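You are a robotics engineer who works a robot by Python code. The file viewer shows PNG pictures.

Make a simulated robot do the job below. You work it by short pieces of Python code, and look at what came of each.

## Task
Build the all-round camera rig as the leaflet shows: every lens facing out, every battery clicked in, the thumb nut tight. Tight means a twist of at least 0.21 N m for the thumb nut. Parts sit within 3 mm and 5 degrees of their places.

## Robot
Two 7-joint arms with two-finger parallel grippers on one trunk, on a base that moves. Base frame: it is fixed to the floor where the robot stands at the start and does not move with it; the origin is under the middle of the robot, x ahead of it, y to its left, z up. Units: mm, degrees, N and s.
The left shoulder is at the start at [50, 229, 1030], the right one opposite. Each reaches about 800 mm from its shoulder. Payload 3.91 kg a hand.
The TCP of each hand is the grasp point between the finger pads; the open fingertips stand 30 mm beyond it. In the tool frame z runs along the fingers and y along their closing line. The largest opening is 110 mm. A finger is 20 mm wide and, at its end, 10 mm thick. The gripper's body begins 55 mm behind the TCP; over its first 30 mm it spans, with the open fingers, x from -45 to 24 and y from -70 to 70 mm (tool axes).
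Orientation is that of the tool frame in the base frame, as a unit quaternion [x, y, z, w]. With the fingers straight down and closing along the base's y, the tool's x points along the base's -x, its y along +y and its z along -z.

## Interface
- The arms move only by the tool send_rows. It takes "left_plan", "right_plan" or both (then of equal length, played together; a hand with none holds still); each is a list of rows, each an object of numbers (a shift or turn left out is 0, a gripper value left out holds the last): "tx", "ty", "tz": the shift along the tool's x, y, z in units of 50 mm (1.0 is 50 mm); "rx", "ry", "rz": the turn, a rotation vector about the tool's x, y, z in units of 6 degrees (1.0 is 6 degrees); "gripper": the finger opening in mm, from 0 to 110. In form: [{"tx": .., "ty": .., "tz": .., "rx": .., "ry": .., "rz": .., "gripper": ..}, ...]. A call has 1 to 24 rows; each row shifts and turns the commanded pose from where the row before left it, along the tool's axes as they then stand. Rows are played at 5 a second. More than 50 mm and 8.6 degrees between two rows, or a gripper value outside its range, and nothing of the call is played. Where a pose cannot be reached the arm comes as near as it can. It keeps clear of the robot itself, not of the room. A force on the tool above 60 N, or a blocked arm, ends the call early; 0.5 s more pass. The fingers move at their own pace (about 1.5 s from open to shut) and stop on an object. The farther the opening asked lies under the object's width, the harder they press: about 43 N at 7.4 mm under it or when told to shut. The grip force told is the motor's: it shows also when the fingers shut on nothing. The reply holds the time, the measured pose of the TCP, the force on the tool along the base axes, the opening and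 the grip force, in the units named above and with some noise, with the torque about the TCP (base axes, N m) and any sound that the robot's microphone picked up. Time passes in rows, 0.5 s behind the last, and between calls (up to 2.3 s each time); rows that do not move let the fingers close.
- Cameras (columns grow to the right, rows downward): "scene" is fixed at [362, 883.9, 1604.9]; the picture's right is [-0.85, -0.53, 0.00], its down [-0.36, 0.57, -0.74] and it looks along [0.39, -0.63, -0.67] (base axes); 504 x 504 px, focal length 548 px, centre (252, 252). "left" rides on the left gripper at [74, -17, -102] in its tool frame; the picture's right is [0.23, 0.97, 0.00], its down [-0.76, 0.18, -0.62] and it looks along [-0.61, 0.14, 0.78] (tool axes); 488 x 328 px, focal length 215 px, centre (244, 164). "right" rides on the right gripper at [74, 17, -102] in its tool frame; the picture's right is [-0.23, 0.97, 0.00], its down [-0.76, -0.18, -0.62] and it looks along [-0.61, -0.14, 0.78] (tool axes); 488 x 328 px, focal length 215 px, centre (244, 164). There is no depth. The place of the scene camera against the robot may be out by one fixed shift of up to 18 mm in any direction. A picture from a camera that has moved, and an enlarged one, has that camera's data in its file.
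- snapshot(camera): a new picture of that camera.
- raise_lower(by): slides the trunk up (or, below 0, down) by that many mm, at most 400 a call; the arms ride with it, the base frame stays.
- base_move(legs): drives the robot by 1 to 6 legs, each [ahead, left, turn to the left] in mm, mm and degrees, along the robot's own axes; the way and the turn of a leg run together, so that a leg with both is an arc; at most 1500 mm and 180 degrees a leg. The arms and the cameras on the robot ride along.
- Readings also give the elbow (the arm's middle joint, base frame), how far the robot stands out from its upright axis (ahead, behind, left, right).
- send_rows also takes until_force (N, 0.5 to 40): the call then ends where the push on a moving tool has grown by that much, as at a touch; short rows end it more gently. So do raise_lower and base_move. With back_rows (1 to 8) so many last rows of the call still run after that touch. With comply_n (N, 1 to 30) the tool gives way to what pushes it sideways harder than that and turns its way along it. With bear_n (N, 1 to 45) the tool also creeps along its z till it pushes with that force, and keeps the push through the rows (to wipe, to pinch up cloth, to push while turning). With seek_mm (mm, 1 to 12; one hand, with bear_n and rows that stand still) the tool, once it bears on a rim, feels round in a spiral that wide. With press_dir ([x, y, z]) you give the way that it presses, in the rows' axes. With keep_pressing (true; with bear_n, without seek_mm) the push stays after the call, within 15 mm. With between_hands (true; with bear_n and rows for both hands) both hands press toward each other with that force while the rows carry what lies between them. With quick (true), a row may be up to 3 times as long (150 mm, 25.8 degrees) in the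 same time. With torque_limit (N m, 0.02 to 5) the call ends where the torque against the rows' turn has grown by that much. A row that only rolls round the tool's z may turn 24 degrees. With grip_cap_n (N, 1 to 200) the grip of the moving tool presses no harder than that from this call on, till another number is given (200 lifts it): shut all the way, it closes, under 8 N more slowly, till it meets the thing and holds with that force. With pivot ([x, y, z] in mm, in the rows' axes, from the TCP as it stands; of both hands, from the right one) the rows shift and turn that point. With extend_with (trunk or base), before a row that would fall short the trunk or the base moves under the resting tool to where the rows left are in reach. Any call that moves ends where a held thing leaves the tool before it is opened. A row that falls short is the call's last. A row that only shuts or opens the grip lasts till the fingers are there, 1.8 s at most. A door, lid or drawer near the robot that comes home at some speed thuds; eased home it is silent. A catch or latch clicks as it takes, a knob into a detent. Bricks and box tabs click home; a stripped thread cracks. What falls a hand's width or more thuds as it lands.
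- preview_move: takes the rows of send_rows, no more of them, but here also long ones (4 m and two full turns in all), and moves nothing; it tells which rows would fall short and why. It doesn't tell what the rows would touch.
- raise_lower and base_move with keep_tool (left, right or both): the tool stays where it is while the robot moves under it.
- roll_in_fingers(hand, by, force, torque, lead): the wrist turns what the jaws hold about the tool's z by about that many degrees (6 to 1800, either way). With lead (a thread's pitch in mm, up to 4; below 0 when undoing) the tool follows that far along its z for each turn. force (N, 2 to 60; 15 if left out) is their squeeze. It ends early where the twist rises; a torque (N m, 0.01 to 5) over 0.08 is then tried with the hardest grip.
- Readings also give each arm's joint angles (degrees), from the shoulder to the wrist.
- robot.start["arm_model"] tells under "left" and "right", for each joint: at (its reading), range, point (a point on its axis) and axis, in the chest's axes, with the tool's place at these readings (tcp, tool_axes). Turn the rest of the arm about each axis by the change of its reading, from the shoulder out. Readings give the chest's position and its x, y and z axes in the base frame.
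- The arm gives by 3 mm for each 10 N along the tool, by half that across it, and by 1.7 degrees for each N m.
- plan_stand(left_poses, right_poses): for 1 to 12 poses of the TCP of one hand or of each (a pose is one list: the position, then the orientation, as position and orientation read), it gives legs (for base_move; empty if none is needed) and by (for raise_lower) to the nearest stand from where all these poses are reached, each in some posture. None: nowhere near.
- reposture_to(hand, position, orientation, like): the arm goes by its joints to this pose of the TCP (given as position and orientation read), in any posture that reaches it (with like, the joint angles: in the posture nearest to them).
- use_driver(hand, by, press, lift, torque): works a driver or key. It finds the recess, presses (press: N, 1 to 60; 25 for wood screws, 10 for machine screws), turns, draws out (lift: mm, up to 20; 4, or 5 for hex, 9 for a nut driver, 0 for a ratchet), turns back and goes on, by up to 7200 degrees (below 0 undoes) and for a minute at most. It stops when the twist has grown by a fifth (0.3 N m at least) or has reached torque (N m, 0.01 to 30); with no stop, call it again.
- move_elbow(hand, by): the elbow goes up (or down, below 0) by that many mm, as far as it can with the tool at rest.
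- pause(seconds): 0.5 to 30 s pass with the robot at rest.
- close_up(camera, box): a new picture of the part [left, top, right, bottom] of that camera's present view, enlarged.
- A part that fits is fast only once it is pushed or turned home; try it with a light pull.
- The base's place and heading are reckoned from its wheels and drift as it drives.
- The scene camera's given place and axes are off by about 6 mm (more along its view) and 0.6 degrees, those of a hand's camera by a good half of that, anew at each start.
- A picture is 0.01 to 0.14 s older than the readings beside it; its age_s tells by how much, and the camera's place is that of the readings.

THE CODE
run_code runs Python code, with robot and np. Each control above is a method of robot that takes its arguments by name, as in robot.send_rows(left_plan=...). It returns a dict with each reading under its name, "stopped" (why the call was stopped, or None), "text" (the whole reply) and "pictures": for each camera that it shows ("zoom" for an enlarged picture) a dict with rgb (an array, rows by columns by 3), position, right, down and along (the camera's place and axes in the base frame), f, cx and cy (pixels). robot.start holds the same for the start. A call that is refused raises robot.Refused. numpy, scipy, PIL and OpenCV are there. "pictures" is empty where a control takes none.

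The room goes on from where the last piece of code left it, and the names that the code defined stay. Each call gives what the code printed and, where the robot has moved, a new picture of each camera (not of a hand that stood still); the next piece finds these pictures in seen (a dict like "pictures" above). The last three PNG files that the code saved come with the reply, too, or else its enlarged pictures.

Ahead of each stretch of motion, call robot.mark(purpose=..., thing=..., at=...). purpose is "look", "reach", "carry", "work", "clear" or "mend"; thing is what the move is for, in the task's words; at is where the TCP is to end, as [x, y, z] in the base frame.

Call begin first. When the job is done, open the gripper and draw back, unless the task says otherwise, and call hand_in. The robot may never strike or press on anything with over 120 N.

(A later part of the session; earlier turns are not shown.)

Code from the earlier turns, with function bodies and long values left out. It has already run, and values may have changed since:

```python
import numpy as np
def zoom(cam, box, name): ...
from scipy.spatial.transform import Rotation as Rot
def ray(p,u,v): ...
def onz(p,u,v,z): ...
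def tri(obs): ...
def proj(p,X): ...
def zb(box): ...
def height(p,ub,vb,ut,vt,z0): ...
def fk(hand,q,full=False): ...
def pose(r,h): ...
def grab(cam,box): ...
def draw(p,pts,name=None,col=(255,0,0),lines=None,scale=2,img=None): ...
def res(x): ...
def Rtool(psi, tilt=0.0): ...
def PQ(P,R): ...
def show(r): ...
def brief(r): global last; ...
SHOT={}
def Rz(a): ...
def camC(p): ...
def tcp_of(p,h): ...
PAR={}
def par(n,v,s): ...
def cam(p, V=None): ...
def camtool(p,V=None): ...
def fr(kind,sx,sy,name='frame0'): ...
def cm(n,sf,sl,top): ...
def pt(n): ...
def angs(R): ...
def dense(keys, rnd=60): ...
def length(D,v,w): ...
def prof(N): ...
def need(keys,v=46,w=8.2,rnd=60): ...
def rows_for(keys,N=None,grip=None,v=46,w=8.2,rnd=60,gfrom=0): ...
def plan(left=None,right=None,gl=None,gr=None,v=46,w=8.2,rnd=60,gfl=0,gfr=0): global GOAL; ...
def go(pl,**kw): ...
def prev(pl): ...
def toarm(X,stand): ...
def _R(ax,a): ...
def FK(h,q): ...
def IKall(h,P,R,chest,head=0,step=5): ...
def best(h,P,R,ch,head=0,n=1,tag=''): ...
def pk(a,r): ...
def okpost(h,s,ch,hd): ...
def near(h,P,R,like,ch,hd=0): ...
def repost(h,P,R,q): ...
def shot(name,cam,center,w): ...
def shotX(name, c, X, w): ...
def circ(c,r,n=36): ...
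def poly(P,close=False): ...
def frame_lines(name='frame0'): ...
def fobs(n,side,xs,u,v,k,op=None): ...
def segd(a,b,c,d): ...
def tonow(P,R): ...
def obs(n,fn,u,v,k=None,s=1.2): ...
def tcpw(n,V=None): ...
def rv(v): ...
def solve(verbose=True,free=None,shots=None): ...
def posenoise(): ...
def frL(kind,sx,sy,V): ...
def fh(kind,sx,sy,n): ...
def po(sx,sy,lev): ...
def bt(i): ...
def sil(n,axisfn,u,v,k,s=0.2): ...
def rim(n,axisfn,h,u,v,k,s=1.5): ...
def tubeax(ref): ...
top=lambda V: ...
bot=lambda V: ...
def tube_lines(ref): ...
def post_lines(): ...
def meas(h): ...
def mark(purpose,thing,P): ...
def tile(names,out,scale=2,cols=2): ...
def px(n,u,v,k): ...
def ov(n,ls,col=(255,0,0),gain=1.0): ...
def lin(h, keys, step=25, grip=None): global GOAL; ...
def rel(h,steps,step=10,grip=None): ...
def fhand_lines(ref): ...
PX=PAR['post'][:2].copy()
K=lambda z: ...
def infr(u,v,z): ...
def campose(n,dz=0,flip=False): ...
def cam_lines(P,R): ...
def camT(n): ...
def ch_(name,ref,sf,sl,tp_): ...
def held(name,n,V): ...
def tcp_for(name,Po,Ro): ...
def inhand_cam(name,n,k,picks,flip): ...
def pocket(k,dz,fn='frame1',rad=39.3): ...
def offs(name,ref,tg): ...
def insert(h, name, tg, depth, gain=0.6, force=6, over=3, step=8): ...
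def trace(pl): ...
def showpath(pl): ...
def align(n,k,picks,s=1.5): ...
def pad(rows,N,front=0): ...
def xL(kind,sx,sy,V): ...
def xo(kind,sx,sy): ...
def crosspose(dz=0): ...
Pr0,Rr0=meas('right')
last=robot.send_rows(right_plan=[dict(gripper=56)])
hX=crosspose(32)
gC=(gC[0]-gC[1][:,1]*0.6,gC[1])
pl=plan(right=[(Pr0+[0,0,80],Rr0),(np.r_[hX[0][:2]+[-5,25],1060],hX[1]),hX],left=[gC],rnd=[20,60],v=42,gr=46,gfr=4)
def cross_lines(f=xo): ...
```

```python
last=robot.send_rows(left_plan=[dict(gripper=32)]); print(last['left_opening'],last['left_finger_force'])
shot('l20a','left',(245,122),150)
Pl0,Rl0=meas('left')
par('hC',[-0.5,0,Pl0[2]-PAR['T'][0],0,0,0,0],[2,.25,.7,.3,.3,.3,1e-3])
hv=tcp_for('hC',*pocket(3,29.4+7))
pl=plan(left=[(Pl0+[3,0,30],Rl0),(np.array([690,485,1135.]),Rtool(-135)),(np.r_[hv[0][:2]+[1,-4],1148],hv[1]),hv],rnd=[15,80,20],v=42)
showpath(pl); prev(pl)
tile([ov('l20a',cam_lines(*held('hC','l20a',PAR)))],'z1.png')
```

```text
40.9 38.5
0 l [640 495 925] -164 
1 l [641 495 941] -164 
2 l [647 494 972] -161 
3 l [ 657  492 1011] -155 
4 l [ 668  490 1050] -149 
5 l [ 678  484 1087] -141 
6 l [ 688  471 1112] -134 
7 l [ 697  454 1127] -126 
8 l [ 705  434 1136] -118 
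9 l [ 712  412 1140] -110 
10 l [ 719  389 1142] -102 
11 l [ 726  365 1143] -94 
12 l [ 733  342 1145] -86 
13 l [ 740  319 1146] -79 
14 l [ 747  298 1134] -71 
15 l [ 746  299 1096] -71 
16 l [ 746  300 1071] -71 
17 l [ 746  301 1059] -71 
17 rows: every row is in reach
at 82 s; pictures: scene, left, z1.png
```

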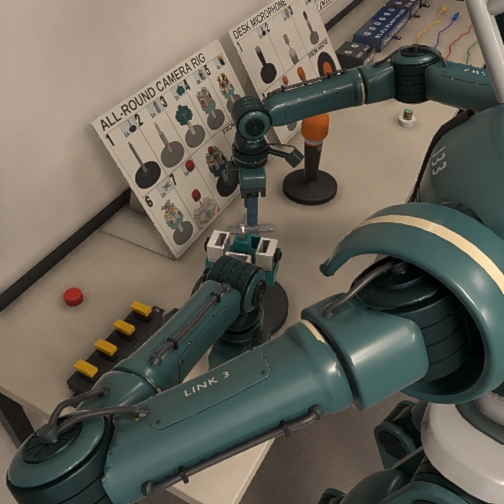

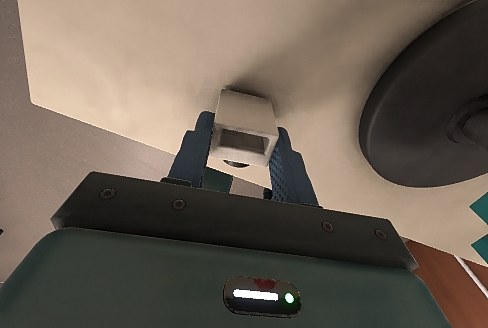

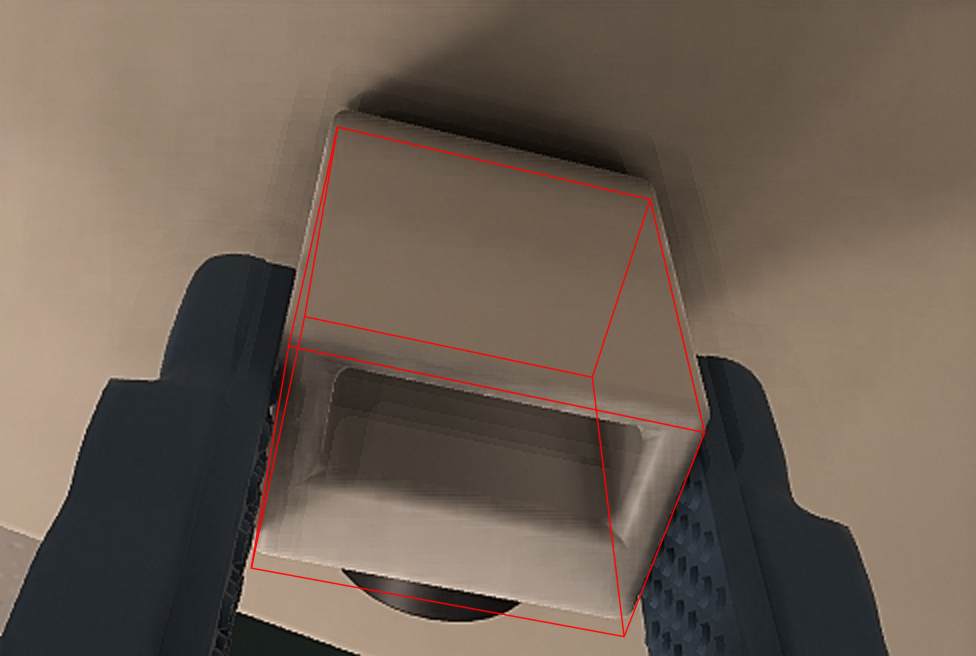

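```python
inhand_cam('hC','l20a',0,[(-1,-1,0,339,110),(-1,1,0,651,182),(-1,-1,1,286,326),(-1,1,1,711,415),(1,1,1,631,620),(1,-1,1,254,550)],False)
hv=tcp_for('hC',*pocket(3,29.4+7))
pl=plan(left=[(Pl0+[3,0,30],Rl0),(np.array([690,485,1135.]),Rtool(-135)),(np.r_[hv[0][:2]+[1,-4],1148],hv[1]),hv],rnd=[15,80,20],v=42)
mark('carry','camera',tcp_for('hC',*pocket(3,4))[0])
r=go(pl)
shotX('l20','left',np.r_[PX,1000]+Rz(289)@np.array([5,0,0]),260)
ls=frame_lines('frame1')+cam_lines(*held('hC','l20',PAR))
tile([ov('l20',ls,gain=1.3),ov('l20',[],gain=1.6)],'z1.png')
```

```text
hC [ 1.55 -0.06 64.41 -0.02 -0.   -0.05  0.  ] +- [0.46 0.2  0.6  0.24 0.27 0.28 0.  ]
rms l20a:0.3/0.8
t 86.2 stopped: None
  left [750.1, 296.0, 1058.0] F [0.4, 0.7, -0.2] T [0.01, -0.01, 0.01] op 40.9 ff 38.4 q [89.6, 24.5, -87.2, 104.9, 90.1, -92.6, 18.8]
  right [839.9, 143.1, 930.3] F [-0.2, 0.5, 0.2] T [-0.02, -0.02, -0.06] op 46.1 ff 0.1 q [79.1, 20.6, -94.5, 74.7, 82.4, -79.3, 7.6]
   {"left joints allow a turn about the tool's z of": [190.0, -150.0], 'robot x, y, heading': [334.9, 317.9, -9.6], 'chest position': [336.6, 318.2, 1235.5]} {}
  err left [ 1.27  1.   -1.55] [-0.01 -0.29  0.08] angs [-71.07   0.1    0.25]
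at 86 s; pictures: scene, left, z1.png
```

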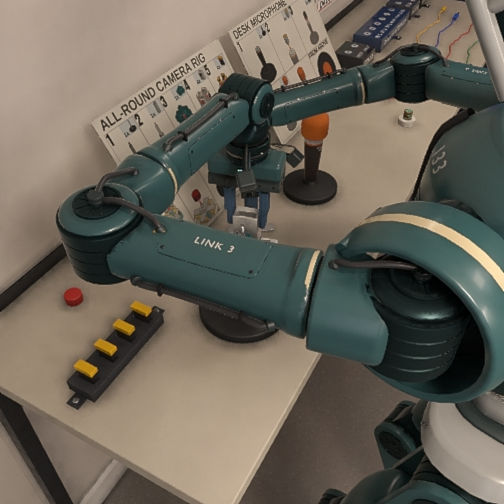

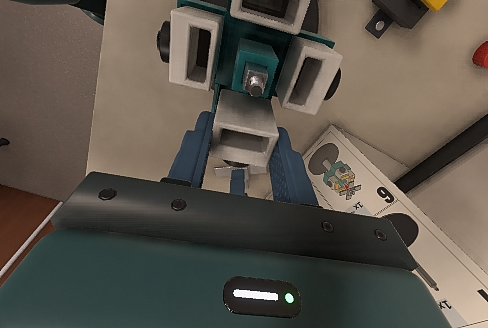

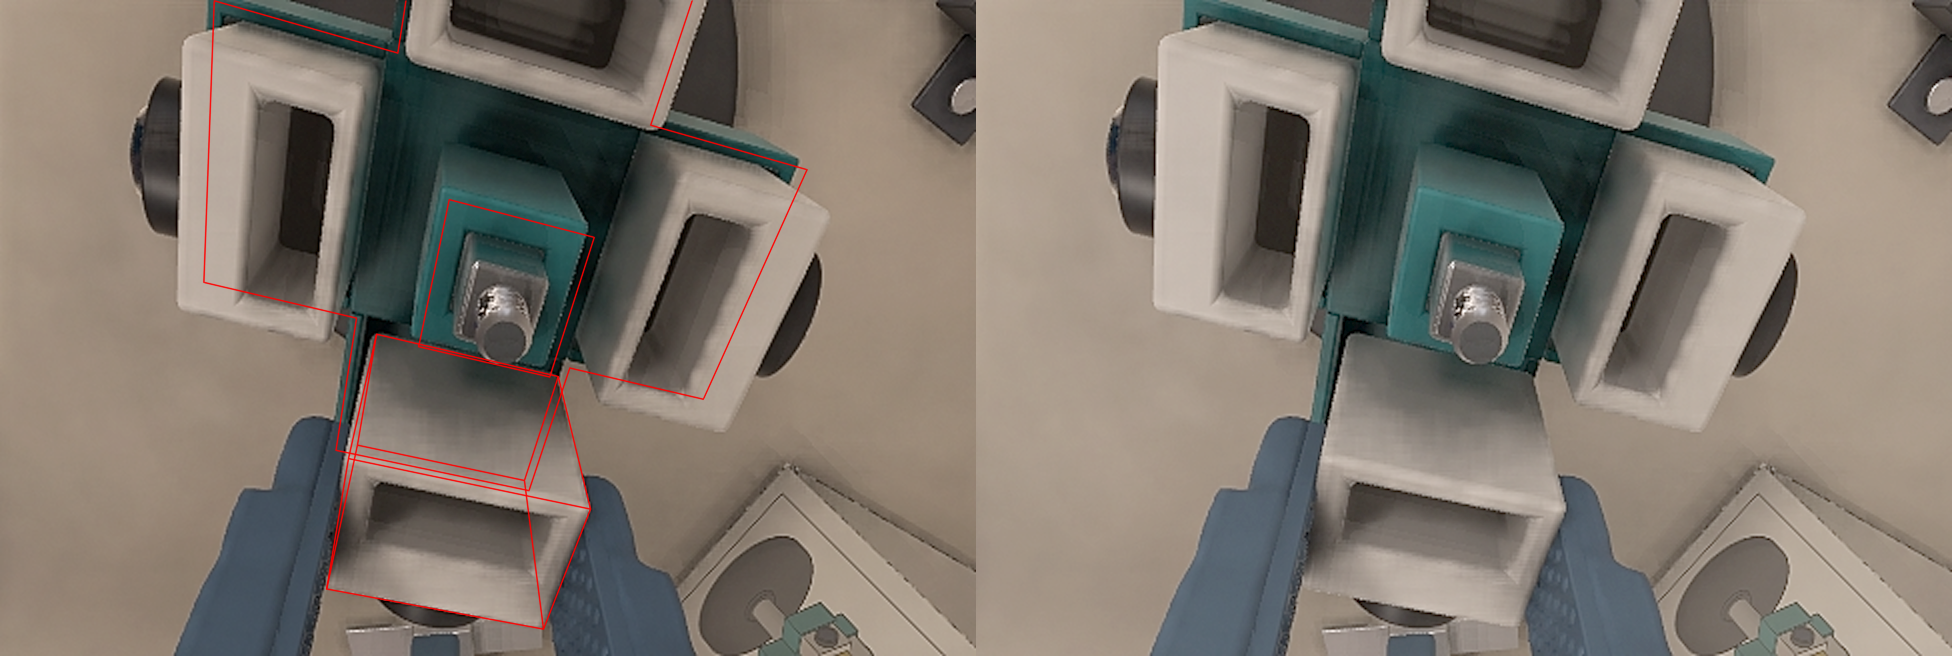

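```python
obs('l20',po(0,0,3),504,340,0,s=3)
align('l20',0,[('col',-1,1,440,183),('col',1,1,587,220),('col',-1,-1,411,336),('X',1,1,800,160),('in',-1,-1,352,312)])
offs('hC','l20',pocket(3,29.4))
r=insert('left','hC',pocket(3,29.4),26,gain=0.7)
```

```text
e_left_86.2 [ 1.75 -0.88  0.63  0.06 -0.   -0.16] +- [0.33 0.26 0.77 0.14 0.14 0.28]
rms l20:0.6/1.3
offset in target axes [0.45 2.34 5.4 ] rot [ 0.22 -0.11 -0.12]
t 88.4 stopped: stopped in row 5 (left hand): the force on the tool changed by as much as was asked; the commanded pose now lies on the row's line, as far along as the tool got
  left [746.9, 295.4, 1026.5] F [-0.6, -0.3, 1.4] T [0.0, -0.09, 0.03] op 40.9 ff 38.3 q [86.4, 24.4, -89.2, 104.9, 86.8, -90.2, 18.8]
  right [839.7, 143.1, 930.3] F [-0.9, 0.9, -0.1] T [-0.01, -0.05, -0.01] op 46.1 ff 0.0 q [79.1, 20.6, -94.5, 74.7, 82.4, -79.3, 7.6]
   {"left joints allow a turn about the tool's z of": [190.0, -150.0], 'robot x, y, heading': [334.9, 317.9, -9.6], 'chest position': [336.4, 318.1, 1235.4], 'stopped in row 5 (left hand)': "the force on the tool changed by as much as was asked; the commanded pose now lies on the row's line, as far along as the tool got"} {}
  err left [-1.17 -0.51  3.59] [0.05 0.06 0.07] angs [-71.08  -0.07  -0.06]
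object at [  0.13  -0.7  -25.41]
at 88 s; pictures: scene, left
```

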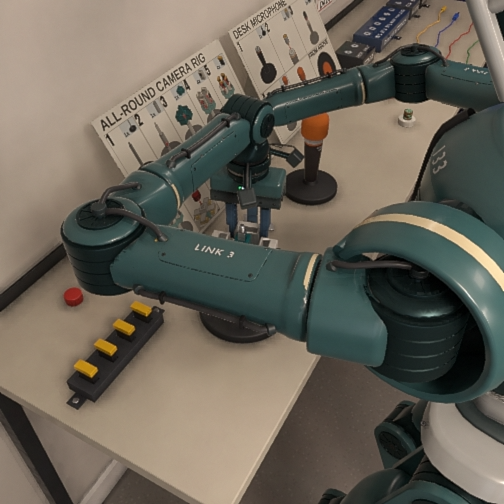

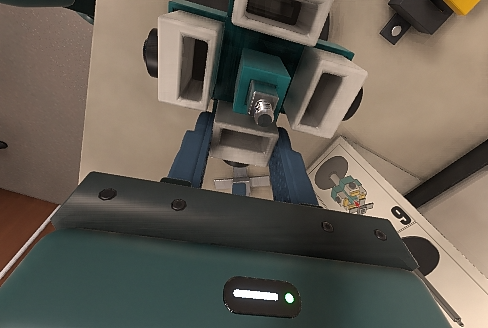

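```python
c=cam(SHOT['l7_D']); Pd,Rd=camT('D')
print([Rd.T@(onz(c,*px('l7_D',u,v,2),916)-Pd) for u,v in [(437,738),(683,855),(622,988),(377,877),(750,765),(637,1019),(343,888)]])
def batpose(i,dz=0): return bt(i)(PAR)+[0,0,30+dz],Rtool(PAR['rack'][3]-180)
Pl0,Rl0=meas('left'); mark('clear','camera',Pl0+[0,0,70])
last=robot.send_rows(left_plan=[dict(gripper=54)])
hb=batpose(0,22)
pl=plan(left=[(Pl0+[0,0,85],Rl0),(np.r_[hb[0][:2]+[-10,-12],1075],Rtool(-84)),hb],rnd=[20,60],v=42,gl=50,gfl=4)
showpath(pl)
mark('reach','battery',batpose(0,-5)[0])
r=go(pl)
shotX('l21','left',bt(0)(PAR)+[0,0,-10],130); shotX('l21b','left',bt(1)(PAR)+[0,0,-10],130); shotX('s21','scene',np.r_[PX,1000],84)
tile([ov('l21',[],gain=1.5),ov('l21b',[],gain=1.5)],'z1.png'); tile([ov('s21',frame_lines('frame1'),gain=1.2),ov('s_bat',[],gain=1.6)],'z2.png')
```

```text
[array([ 3.39, 16.54, 55.57]), array([  3.38, -17.2 ,  55.57]), array([-11.23, -17.36,  55.57]), array([-11.38,  16.88,  55.57]), array([ 13.89, -19.99,  55.57]), array([-13.49, -20.87,  55.57]), array([-13.81,  20.29,  55.57])]
0 l [ 746  299 1026] -71 
1 l [ 746  299 1042] -71 
2 l [ 746  299 1074] -71 
3 l [ 753  309 1108] -72 
4 l [ 775  341 1101] -75 
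5 l [ 797  374 1093] -77 
6 l [ 818  407 1085] -80 
7 l [ 838  436 1068] -83 
8 l [ 850  454 1034] -85 
9 l [855 459 998] -86 
10 l [857 461 973] -86 
11 l [858 463 960] -87 
t 91.6 stopped: None
  left [860.9, 458.4, 961.5] F [0.4, -0.4, -0.4] T [0.0, -0.02, -0.03] op 49.9 ff 0.0 q [77.2, 44.5, -88.1, 91.6, 80.9, -83.6, -29.6]
  right [839.9, 143.2, 930.3] F [-0.7, -0.3, -0.2] T [0.0, 0.0, 0.01] op 46.1 ff 0.0 q [78.7, 20.4, -94.8, 74.3, 82.1, -78.8, 7.4]
   {"left joints allow a turn about the tool's z of": [140.0, -200.0], 'robot x, y, heading': [334.9, 317.9, -9.6], 'chest position': [336.8, 315.9, 1240.1]} {}
  err left [ 1.96 -0.03 -0.18] [ 0.24  0.42 -0.15] angs [-86.71  -0.26  -0.41]
at 92 s; pictures: scene, left, z1.png, z2.png
```

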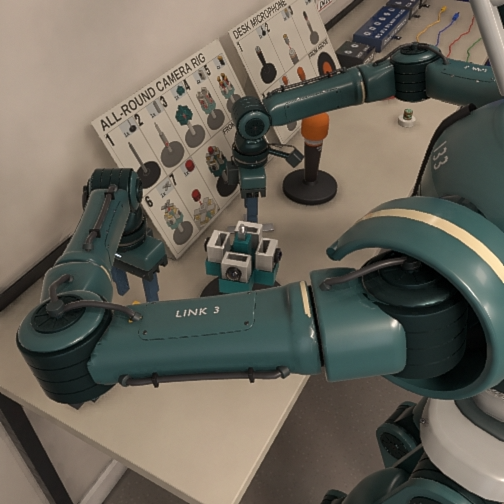

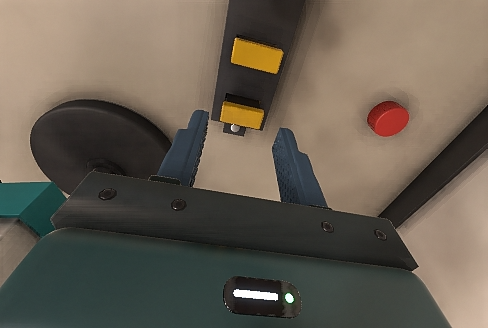

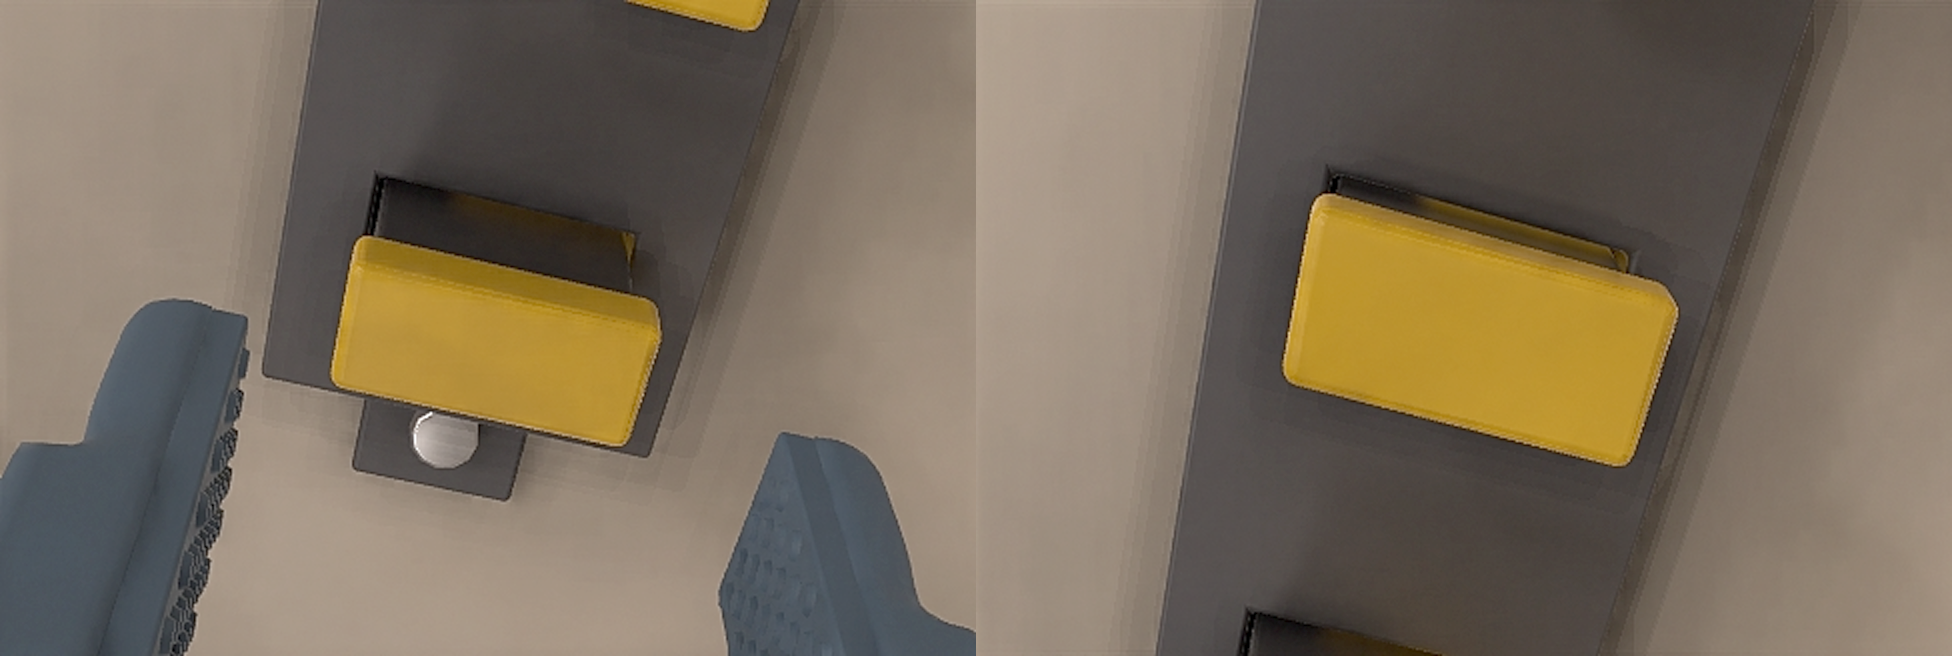

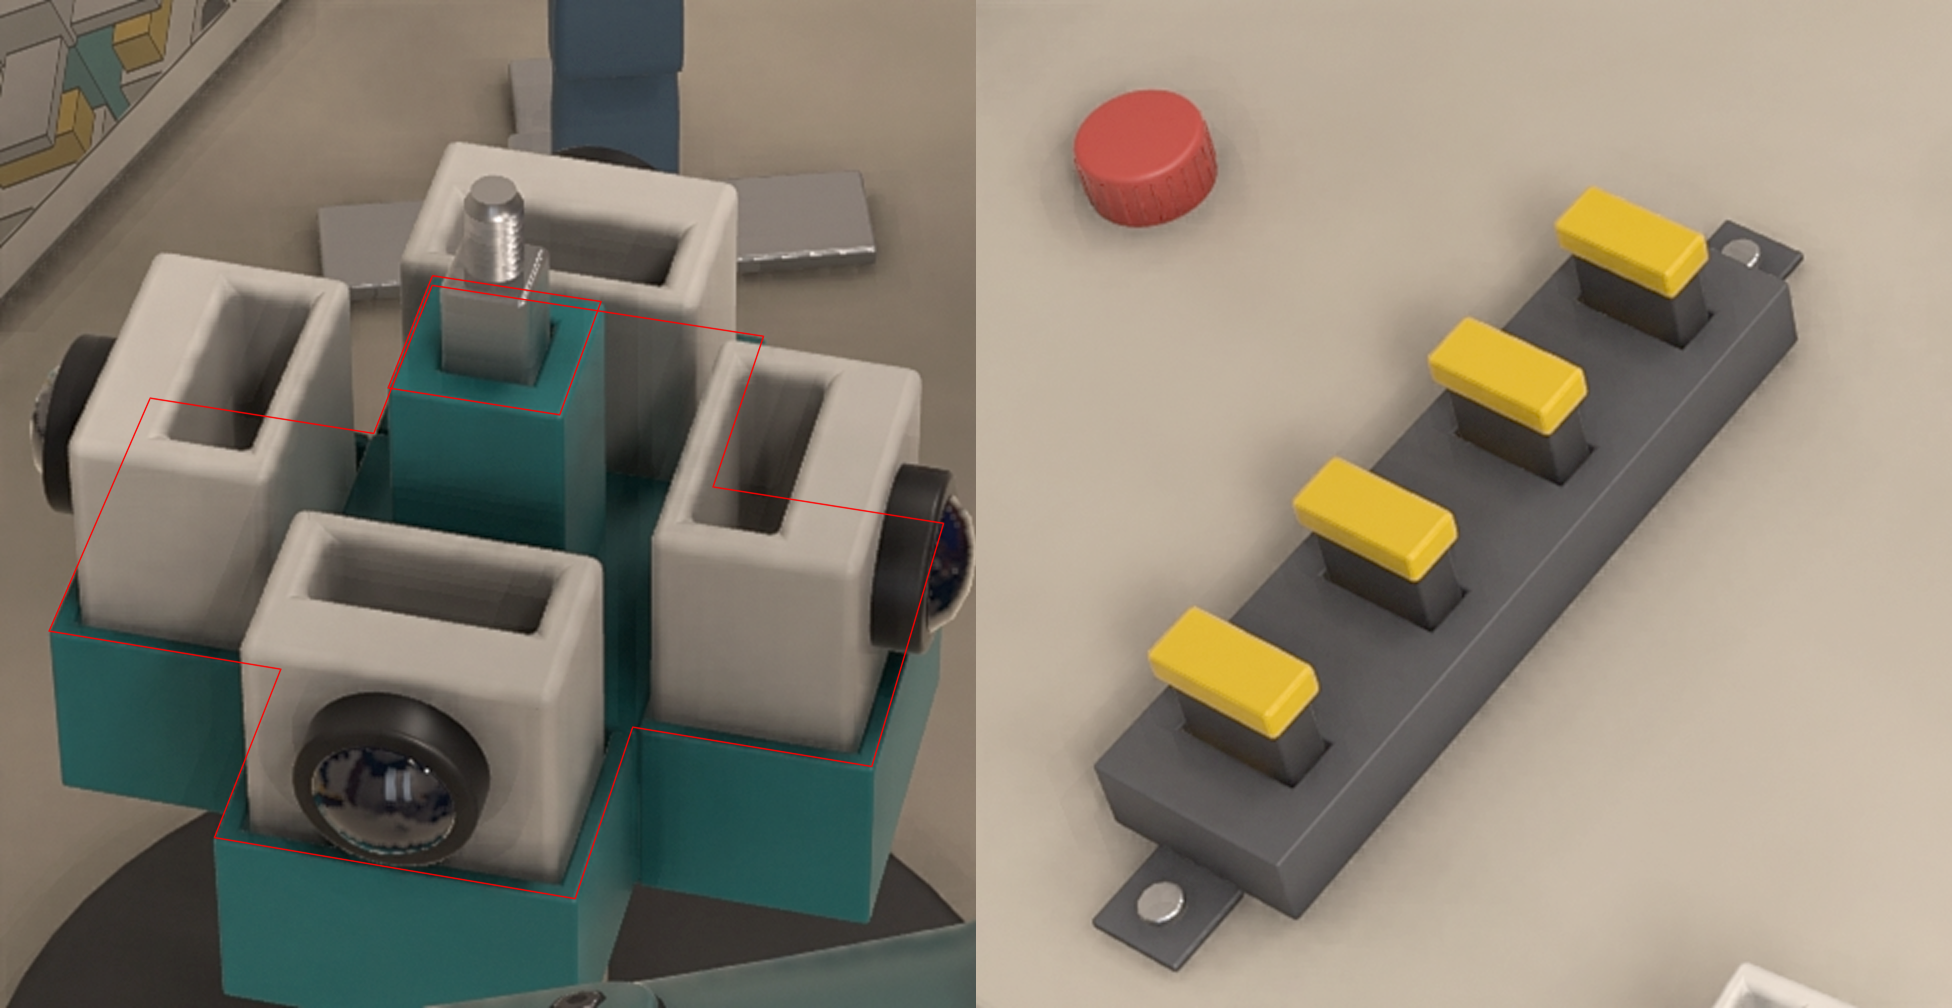

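```python
par('bdim',[17,7,6.5],[2,2,2])
for i in range(4): par('bat%d'%i,np.r_[bt(i)(PAR)[:2],PAR['rack'][3]-180],[1,1,1.5])
par('batz',[907.7],[2])
def bL(sx,sy,lo,V): d=V['bdim']; return np.array([sx*d[1],sy*d[0],-lo*d[2]])
def bo(i,sx,sy,lo): return lambda V: np.r_[V['bat%d'%i][:2],V['batz'][0]]+Rz(V['bat%d'%i][2])@bL(sx,sy,lo,V)
for n,k,i,L in [('l21',0,0,[(-1,-1,0,353,262),(-1,1,0,661,333),(1,1,0,628,446),(1,-1,0,331,383),(-1,-1,1,361,235),(-1,1,1,654,300)]),
                ('l21b',1,1,[(-1,-1,0,1312,203),(-1,1,0,1679,308),(1,1,0,1629,467),(1,-1,0,1282,379)]),
                ('s_bat',1,3,[(1,1,0,1195,607),(1,-1,0,1313,668),(-1,-1,0,1267,718),(-1,1,0,1149,654),(-1,-1,1,1273,738),(1,-1,1,1320,688),(-1,1,1,1153,674)]),
                ('s_bat',1,2,[(1,1,0,1337,458),(1,-1,0,1453,515),(-1,1,0,1294,501),(-1,-1,1,1415,581)]),
                ('s_bat',1,1,[(1,1,0,1469,318),(1,-1,0,1583,371),(-1,1,0,1428,358),(-1,-1,1,1547,435)]),
                ('s_bat',1,0,[(1,1,0,1593,187),(1,-1,0,1705,237),(-1,1,0,1556,225),(-1,-1,1,1671,298)]),
                ('l7_nut',1,0,[(1,-1,0,1484,126),(-1,-1,0,1543,143),(-1,1,0,1513,271),(1,1,0,1455,251)])]:
    for sx,sy,lo,u,v in L: obs(n,bo(i,sx,sy,lo),u,v,k,s=1.5)
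for k in range(4): P,R=pocket(k,4); par('rc%d'%k,[P[0],P[1],PAR['frame1'][2]+90*k],[1.2,1.2,1.5])
par('rcz',[962.0],[1])
def rcT(k,V=None): V=V or PAR; return np.r_[V['rc%d'%k][:2],V['rcz'][0]],Rz(V['rc%d'%k][2])
def rc(k,sf,sl,tp_=1):
    def fn(V): P,R=rcT(k,V); d=V['cdim']; return P+R@np.array([sf*d[0],sl*d[1],tp_*d[2]])
    return fn
for k,sf,sl,u,v in [(0,1,-1,160,253),(0,-1,-1,349,284),(0,-1,1,256,482),(0,1,1,72,453),(1,-1,-1,297,511),(1,-1,1,603,562),(1,1,1,554,699),(1,1,-1,242,648),(2,-1,1,728,340),(2,1,1,921,372),(2,1,-1,853,567),(2,-1,-1,653,534),(3,1,1,452,141),(3,1,-1,738,185),(3,-1,-1,693,304),(3,-1,1,401,260)]: obs('s21',rc(k,sf,sl),u,v,0,s=2)
for k,sf,sl,u,v in [(2,1,-1,183,38),(2,-1,-1,368,68),(2,-1,1,329,342),(2,1,1,177,304),(0,1,1,831,214),(0,1,-1,724,434),(0,-1,-1,592,402),(1,-1,1,406,58),(1,-1,-1,660,131)]: obs('l20',rc(k,sf,sl),u,v,0,s=2)
posenoise()
solve(['bdim','batz','bat0','bat1','bat2','bat3','rc0','rc1','rc2','rc3','rcz','e_left_91.6','m_left','s2','T','frame1','post','pdim','cdim','nut'])
for k in range(4): P,R=pocket(k,4); print(k,R.T@(rcT(k)[0]-P))
```

```text
m_left [ 3.96 -0.1  -5.54 -0.04 -0.17 -0.22] +- [0.34 0.25 0.44 0.06 0.08 0.08]
T [860.3] +- [0.43]
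cdim [13.33 20.41 56.18] +- [0.08 0.07 0.25]
s2 [-1.31  2.94  0.09] +- [0.54 1.28 0.15]
post [733.16 337.75  18.88] +- [0.48 0.47 0.91]
pdim [   5.54  888.11 1042.78 1056.03] +- [0.07 0.55 0.37 0.39]
nut [1005.15  483.3   876.39] +- [1.33 0.97 1.4 ]
frame1 [733.16 337.86  19.05 958.06] +- [0.47 0.46 0.18 0.44]
bdim [16.55  7.09  7.22] +- [0.11 0.09 0.42]
bat0 [858.02 462.76 -86.42] +- [0.45 0.46 0.42]
bat1 [855.23 508.21 -86.84] +- [0.47 0.46 0.41]
bat2 [852.37 554.08 -87.01] +- [0.56 0.52 0.9 ]
bat3 [849.77 599.95 -86.86] +- [0.57 0.5  0.72]
batz [908.35] +- [0.78]
rc0 [770.5  350.81  18.09] +- [0.5  0.49 0.58]
rc1 [720.68 374.26 108.98] +- [0.49 0.48 0.56]
rc2 [695.78 324.75 198.48] +- [0.5  0.51 0.52]
rc3 [745.66 300.06 288.66] +- [0.54 0.57 0.74]
rcz [961.87] +- [0.49]
e_left_91.6 [-0.06 -0.74  0.27 -0.03  0.   -0.01] +- [0.47 0.47 0.61 0.12 0.12 0.12]
rms s_frame:0.7/1.7 r1_frame:0.6/1.7 l1_frame:0.5/1.8 s_AB:0.6/1.1 s_CD:0.9/2.0 r0_AB:0.5/0.8 l1_cross:0.4/1.0 l1_A:0.4/0.7 l1_CD:0.4/1.0 s_tube:0.3/0.4 r1_tube:0.3/0.4 s_post:0.1/0.1 r2_tube:0.1/0.1 l2_frame:0.3/0.9 l2_AB:0.3/0.8 l3_frame:0.4/0.9 l6_frame:0.8/2.0 r6_frame:0.5/1.1 s6_frame:0.5/1.0 s7_frame:0.3/0.8 s7_post:0.7/1.5 r7_post:0.6/1.2 r6_post:0.4/0.6 l6_post:0.5/1.8 l1_post:0.5/1.4 l1_bat:0.3/0.8 l7_nut:0.8/1.9 s_bat:0.3/0.8 l7_D:0.6/1.2 r8_tube:0.4/0.6 s10:0.4/1.0 r10:0.3/0.6 r10c:0.5/1.2 l10b:0.5/1.2 l10c:0.5/1.4 l10:1.5/2.1 r10b:0.7/0.9 s12:0.4/0.9 r13:0.4/1.0 l13:0.4/0.7 r14:0.3/0.7 s14:0.3/0.7 l16:0.4/0.9 r18a:0.3/0.7 r18:0.4/0.9 l20a:0.3/0.6 l20:1.0/4.3 l21:0.5/1.0 l21b:0.6/0.9 s21:0.6/1.7 s7_tube:0.4/0.7 r7_tube:0.5/1.1 s8_tube:0.4/0.7 fingers:0.5/1.2
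0 [ 0.22  0.06 -0.19]
1 [-0.81 -0.08 -0.19]
2 [ 0.31  0.19 -0.19]
3 [ 0.51 -0.52 -0.19]
at 92 s; pictures: none, as the robot has not moved
```

```python
def batpose(i,dz=0): return np.r_[PAR['bat%d'%i][:2],PAR['batz'][0]+24+dz],Rtool(PAR['bat%d'%i][2])
g=batpose(0); mark('reach','battery',g[0])
r=go(plan(left=[(g[0]+[0,0,14],g[1]),g],v=14,rnd=6))
r=brief(robot.send_rows(left_plan=[dict(gripper=24)]))
shot('l22','left',(246,122),100)
def bat_lines(P,R,L=0):
    C=[(1,1),(-1,1),(-1,-1),(1,-1)]; g=lambda a,b,lo:P+R@bL(a,b,lo,PAR)
    o=poly([g(*c,0) for c in C],True)+poly([g(-1,-1,0),g(-1,-1,1),g(-1,1,1),g(-1,1,0)])
    if L: o+=poly([P+R@np.array(q) for q in [(-5.2,-15,-7.5),(-5.2,-15,-L),(-5.2,15,-L),(-5.2,15,-7.5)]])
    return o
par('hb0',[0,0,24,0,0,0,0],[2,.25,1,.4,1,.4,1e-3])
tile([ov('l22',bat_lines(*held('hb0','l22',PAR)),gain=1.4)],'z1.png')
```

```text
t 92.7 stopped: None
  left [856.7, 460.5, 935.8] F [0.8, 0.2, -0.1] T [0.01, 0.01, 0.04] op 49.9 ff 0.1 q [74.8, 44.7, -88.2, 91.7, 78.6, -81.3, -29.4]
  right [839.9, 143.0, 930.5] F [0.4, -0.4, 0.1] T [0.0, 0.0, 0.04] op 46.1 ff 0.0 q [79.1, 20.7, -94.2, 74.8, 82.2, -79.6, 7.6]
   {"left joints allow a turn about the tool's z of": [140.0, -200.0], 'robot x, y, heading': [334.9, 317.9, -9.6], 'chest position': [336.5, 316.8, 1234.1]} {}
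  err left [-2.08  0.75  2.87] [ 0.02 -0.18 -0.18] angs [-86.6   -0.01   0.18]
t 93.4 stopped: None
  left [856.8, 460.5, 935.9] F [0.5, -1.1, 0.1] T [-0.01, -0.03, -0.04] op 32.6 ff 37.5 q [74.8, 44.7, -88.2, 91.7, 78.6, -81.3, -28.9]
  right [839.9, 143.2, 930.4] F [0.6, 0.4, -0.2] T [0.01, 0.01, 0.02] op 46.1 ff 0.1 q [79.1, 20.6, -94.2, 74.8, 82.2, -79.6, 7.6]
   {"left joints allow a turn about the tool's z of": [140.0, -200.0], 'robot x, y, heading': [334.9, 317.9, -9.6], 'chest position': [336.6, 316.8, 1234.1]} {'left_mean force': [0.27, -0.31, 0.4], 'right_mean force': [0.02, 0.02, -0.31]}
at 93 s; pictures: scene, left, z1.png
```

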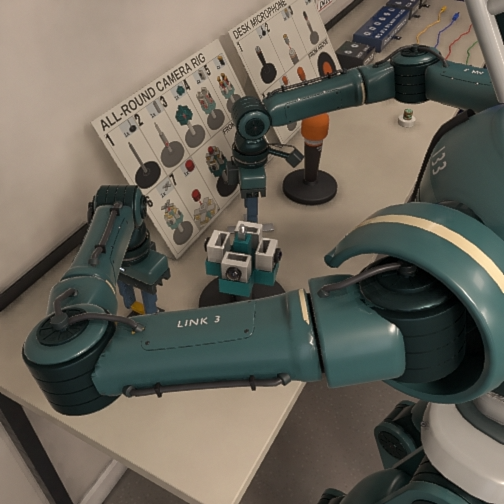

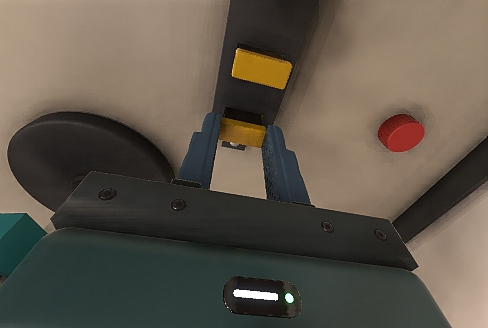

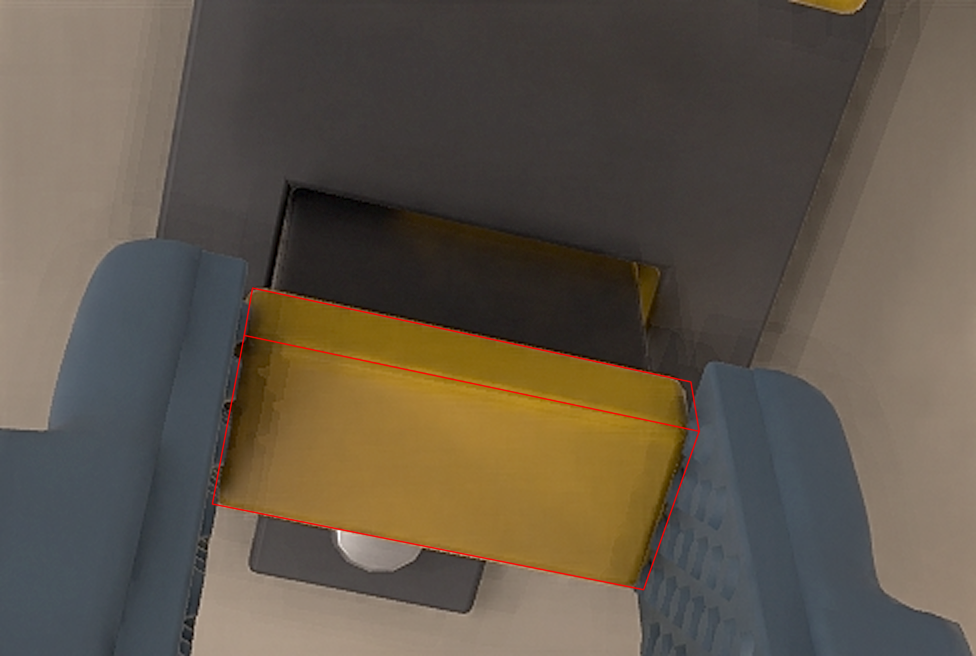

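```python
def bh(name,ref,sx,sy,lo):
    def fn(V): P,R=held(name,ref,V); return P+R@bL(sx,sy,lo,V)
    return fn
def inhand_bat(name,n,k,picks,z=None):
    z=z or meas('left')[0][2]-PAR['batz'][0]
    par(name,[0,0,z,0,0,0,0],[2,.3,1,.4,1,.4,1e-3])
    for sx,sy,lo,u,v in picks: obs(n,bh(name,n,sx,sy,lo),u,v,k,s=3)
    solve([name],free=[name],shots=[n])
inhand_bat('hb0','l22',0,[(-1,-1,1,251,288),(-1,1,1,683,382),(-1,1,0,688,427),(1,1,0,636,587),(1,-1,0,219,502)])
```

```text
hb0 [-1.52  0.07 26.79 -0.01 -0.11 -0.03  0.  ] +- [0.48 0.19 0.78 0.38 0.97 0.35 0.  ]
rms l22:0.4/1.0
at 93 s; pictures: none, as the robot has not moved
```

```python
SLOT=-3.95
def slot(k,dz,psi):
    # pose of the cap's top middle, dz over the camera's top
    P,R=rcT(k); w=PAR['rc%d'%k][2]; w=w if np.cos(np.radians(w-psi))>0 else w-180
    return P+R@np.array([SLOT,0,PAR['cdim'][2]+dz]),Rz(w)
def rig_lines():
    o=[]
    for k in range(4):
        P,R=rcT(k); h=PAR['cdim'][2]; C=[(1,1),(-1,1),(-1,-1),(1,-1)]
        o+=poly([rc(k,*c)(PAR) for c in C],True)+poly([P+R@np.array([SLOT+7.35*a,17*b,h]) for a,b in C],True)
    return o+poly(circ(po(0,0,3)(PAR),2.9,18))
Pl0,Rl0=meas('left'); hv=tcp_for('hb0',*slot(3,54,-71))
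pl=plan(left=[(Pl0+[0,0,45],Rl0),(np.array([835,430,1120.]),Rtool(-82)),(np.r_[hv[0][:2]+[5,-3],1135],hv[1]),hv],rnd=[15,80,20],v=40)
showpath(pl)
mark('carry','battery',tcp_for('hb0',*slot(3,10,-71))[0])
```

```text
0 l [856 465 935] -86 
1 l [856 465 951] -86 
2 l [856 463 982] -86 
3 l [ 850  455 1020] -85 
4 l [ 844  445 1058] -84 
5 l [ 834  429 1092] -82 
6 l [ 817  403 1116] -80 
7 l [ 796  372 1127] -77 
8 l [ 774  339 1131] -74 
9 l [ 753  309 1132] -72 
10 l [ 746  304 1111] -71 
11 l [ 744  305 1099] -71
at 93 s; pictures: none, as the robot has not moved
```

```python
r=go(pl)
shotX('l23','left',np.r_[PX,1018]+Rz(289)@np.array([12,0,0]),240); shot('l23b','left',(246,108),110)
tile([ov('l23',rig_lines(),gain=1.2),ov('l23b',bat_lines(*held('hb0','l23',PAR),46),gain=1.5)],'z1.png')
```

```text
t 96.0 stopped: None
  left [742.0, 300.7, 1099.0] F [-1.0, 0.6, -0.3] T [-0.01, 0.03, 0.04] op 32.6 ff 37.8 q [91.5, 24.6, -81.7, 105.6, 93.8, -98.2, 19.0]
  right [839.9, 143.1, 930.4] F [0.4, 0.2, 0.1] T [-0.01, -0.02, -0.03] op 46.1 ff 0.0 q [79.6, 20.6, -95.1, 74.7, 82.8, -79.0, 7.6]
   {"left joints allow a turn about the tool's z of": [190.0, -150.0], 'robot x, y, heading': [334.9, 317.9, -9.6], 'chest position': [335.7, 317.4, 1235.2]} {}
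  err left [-2.28 -1.38 -0.35] [-0.09 -0.04 -0.39] angs [-71.75  -0.02   0.  ]
at 96 s; pictures: scene, left, z1.png
```

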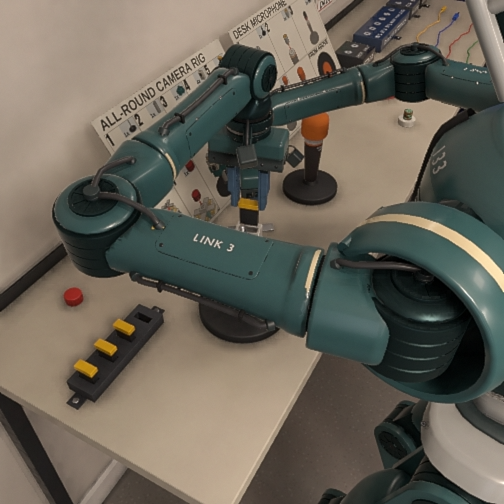

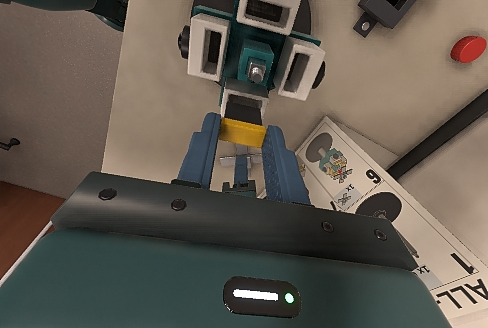

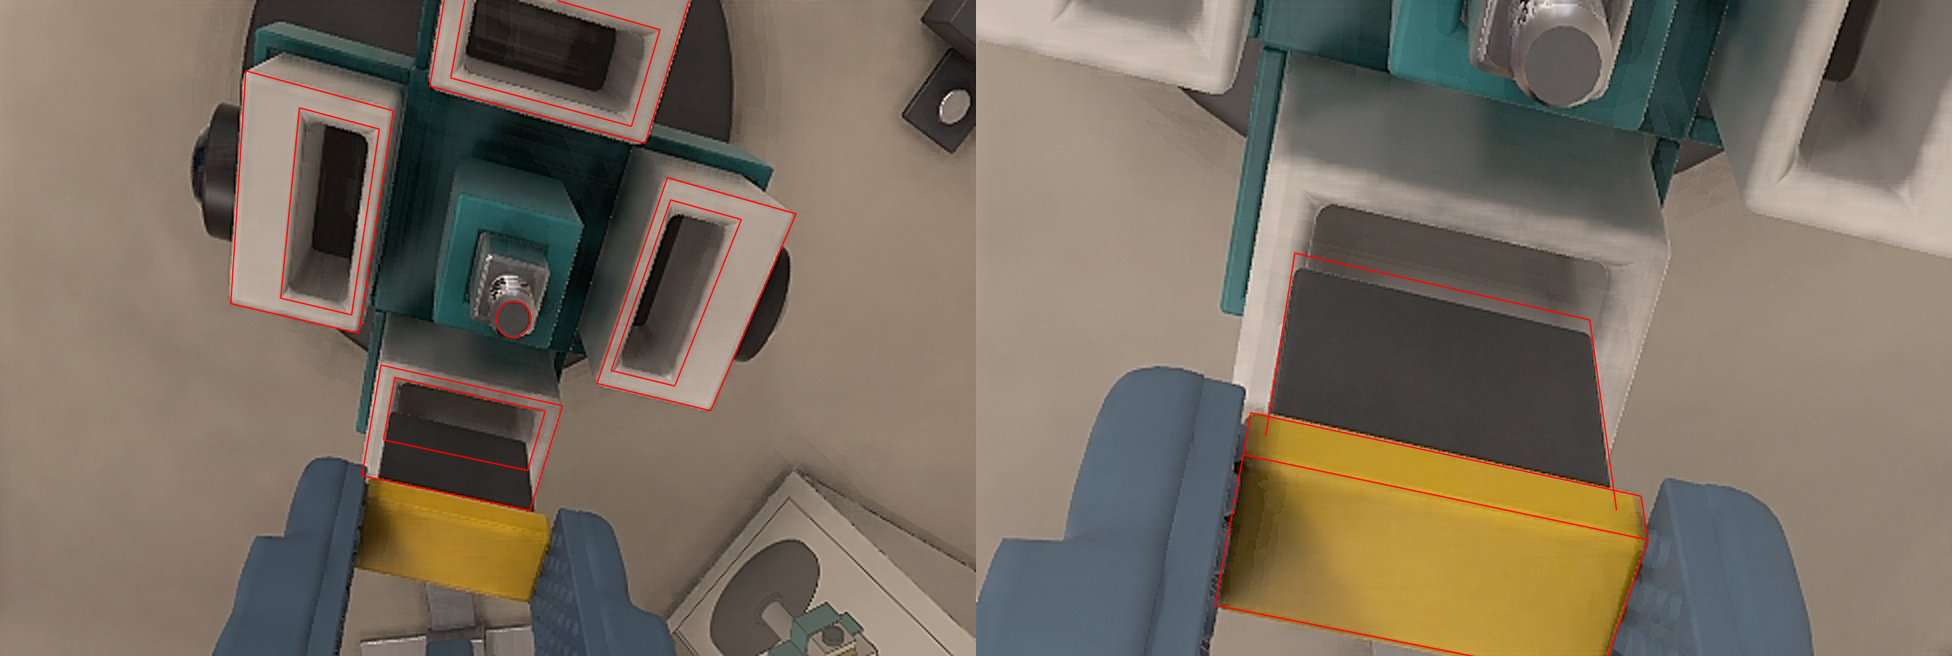

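```python
shot('s23','scene',(249,212),84)
tile([ov('s23',bat_lines(*held('hb0','l23',PAR),44)+rig_lines(),gain=1.5)],'z1.png')
```

```text
at 96 s; pictures: z1.png
```

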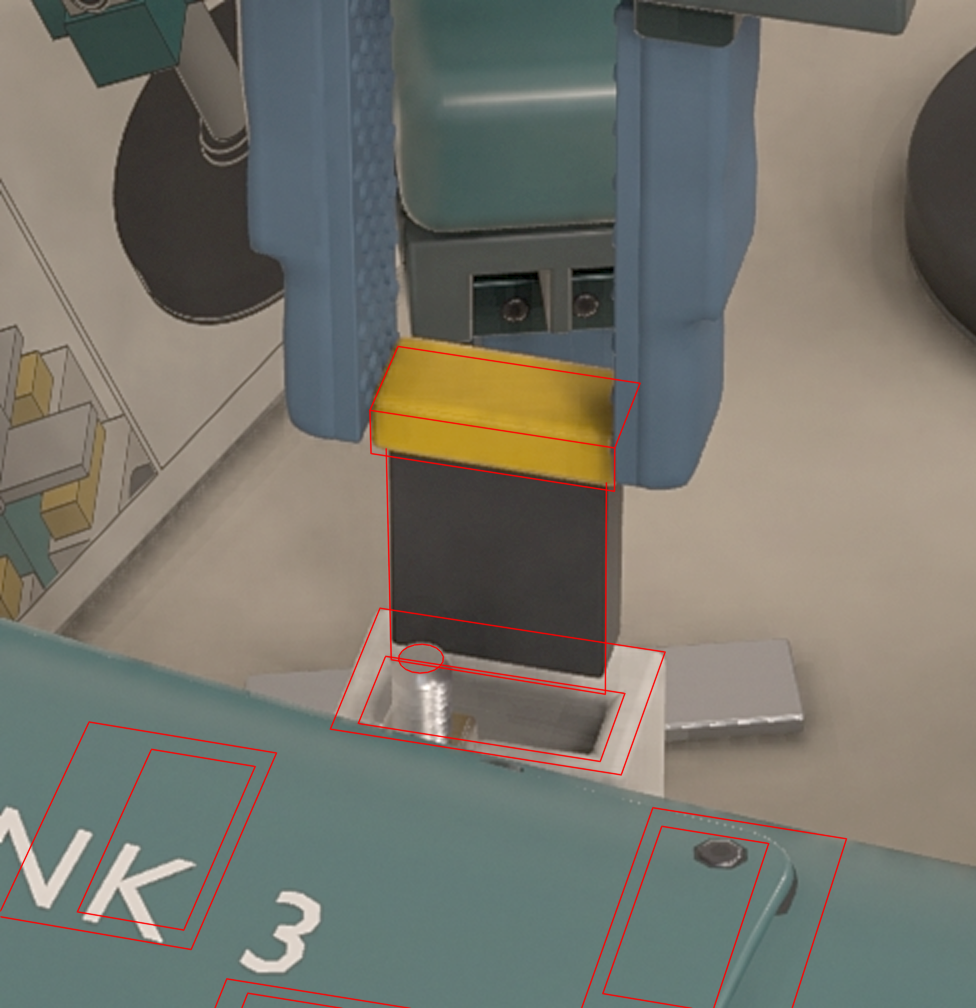

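```python
par('bbody',[5.2,14.7,42],[.5,1,3])
def bb(name,ref,sx,sy):
    def fn(V): P,R=held(name,ref,V); d=V['bbody']; return P+R@np.array([sx*d[0],sy*d[1],-d[2]])
    return fn
for sx,sy,u,v in [(-1,1,392,641),(-1,-1,605,679),(1,-1,620,635)]: obs('s23',bb('hb0','l23',sx,sy),u,v,0,s=1.5)
for sx,sy,lo,u,v in [(1,1,0,399,337),(-1,1,0,371,408),(-1,1,1,373,447)]: obs('s23',bh('hb0','l23',sx,sy,lo),u,v,0,s=2)
for sx,sy,u,v in [(-1,-1,1295,267),(-1,1,1592,333)]: obs('l23b',bb('hb0','l23',sx,sy),u,v,1,s=2)
for k,sf,sl,u,v in [(2,1,-1,245,70),(2,1,1,231,302),(2,-1,1,359,331),(0,1,1,797,213),(0,1,-1,711,411),(0,-1,-1,598,384),(1,-1,1,429,86),(1,-1,-1,645,145)]: obs('l23',rc(k,sf,sl),u,v,0,s=1.5)
obs('l23b',po(0,0,3),1563,65,1,s=3); obs('l23b',rc(3,-1,1),1671,247,1,s=3); obs('s23',rc(3,1,-1),664,654,0,s=2)
posenoise(); solve(['bbody','hb0','e_left_96.0','rc3'],free=['bbody','hb0','e_left_96.0','rc0','rc1','rc2','rc3'],shots=['s23','l23','l23b','l22','s21','l20'])
def boffs(name,ref,k,psi):
    P,R=held(name,ref,PAR); tg=slot(k,0,psi); print('tip offset',tg[1].T@(P-R[:,2]*PAR['bbody'][2]-tg[0]),'rot',np.degrees(Rot.from_matrix(tg[1].T@R).as_rotvec()))
boffs('hb0','l23',3,-71)
```

```text
rc3 [745.58 300.24 288.72] +- [0.26 0.3  0.63]
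hb0 [-1.22 -0.02 26.22 -0.15  0.39 -0.01  0.  ] +- [0.42 0.16 0.62 0.27 0.67 0.33 0.  ]
bbody [ 4.96 14.81 42.  ] +- [0.27 0.18 0.62]
e_left_96.0 [-0.14 -0.09  0.39 -0.   -0.01 -0.01] +- [0.22 0.24 0.44 0.11 0.11 0.11]
rms l20:1.0/4.2 s21:0.7/1.6 l22:0.5/1.1 s23:0.6/1.2 l23b:0.3/0.5 l23:0.3/0.6
tip offset [ 0.97 -2.01 12.09] rot [ 0.17  0.42 -0.55]
at 96 s; pictures: none, as the robot has not moved
```

```python
def snd(r): return {k:v for k,v in r.items() if 'sound' in k or 'hear' in k or 'micro' in k}
r=insert('left','hb0',slot(3,42,-71),34.5,gain=0.85,force=5,over=1)
print(r['text'][:300]); print(snd(r))
shotX('l24','left',np.r_[PX,1018]+Rz(289)@np.array([20,0,0]),200)
tile([ov('l24',rig_lines(),gain=1.2)],'z1.png')
```

```text
t 98.2 stopped: stopped in row 6 (left hand): the force on the tool changed by as much as was asked; the commanded pose now lies on the row's line, as far along as the tool got
  left [743.8, 301.7, 1066.0] F [-0.3, -1.6, -1.5] T [-0.01, 0.02, 0.0] op 32.6 ff 38.2 q [88.1, 25.6, -83.8, 106.8, 89.7, -95.3, 19.2]
  right [839.8, 143.2, 930.4] F [0.7, 0.3, 0.2] T [0.01, 0.01, -0.02] op 46.1 ff 0.1 q [79.6, 20.6, -95.1, 74.7, 82.8, -79.0, 7.6]
   {"left joints allow a turn about the tool's z of": [190.0, -150.0], 'robot x, y, heading': [334.9, 317.9, -9.6], 'chest position': [335.6, 317.5, 1235.1], 'stopped in row 6 (left hand)': "the force on the tool changed by as much as was asked; the commanded pose now lies on the row's line, as far along as the tool got"} {}
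  err left [-1.09  0.07 15.56] [ 0.07 -0.27  0.03] angs [-71.26   0.41   0.13]
object at [ -0.18  -1.21 -19.93]
t: 98.2
left_position: [743.8, 301.7, 1066.0]
left_orientation: [0.583, 0.813, -0.001, 0.004]
left_wrist_force: [-0.3, -1.6, -1.5]
left_ft_torque: [-0.01, 0.02, 0.0]
left_opening: 32.6
left_finger_force: 38.2
left_joint angles: [88.1, 25.6, -83.8, 106.8, 89.7, -95.3, 19.2]
left_elbow: [728.2, 602.6,
{}
at 98 s; pictures: scene, left, z1.png
```

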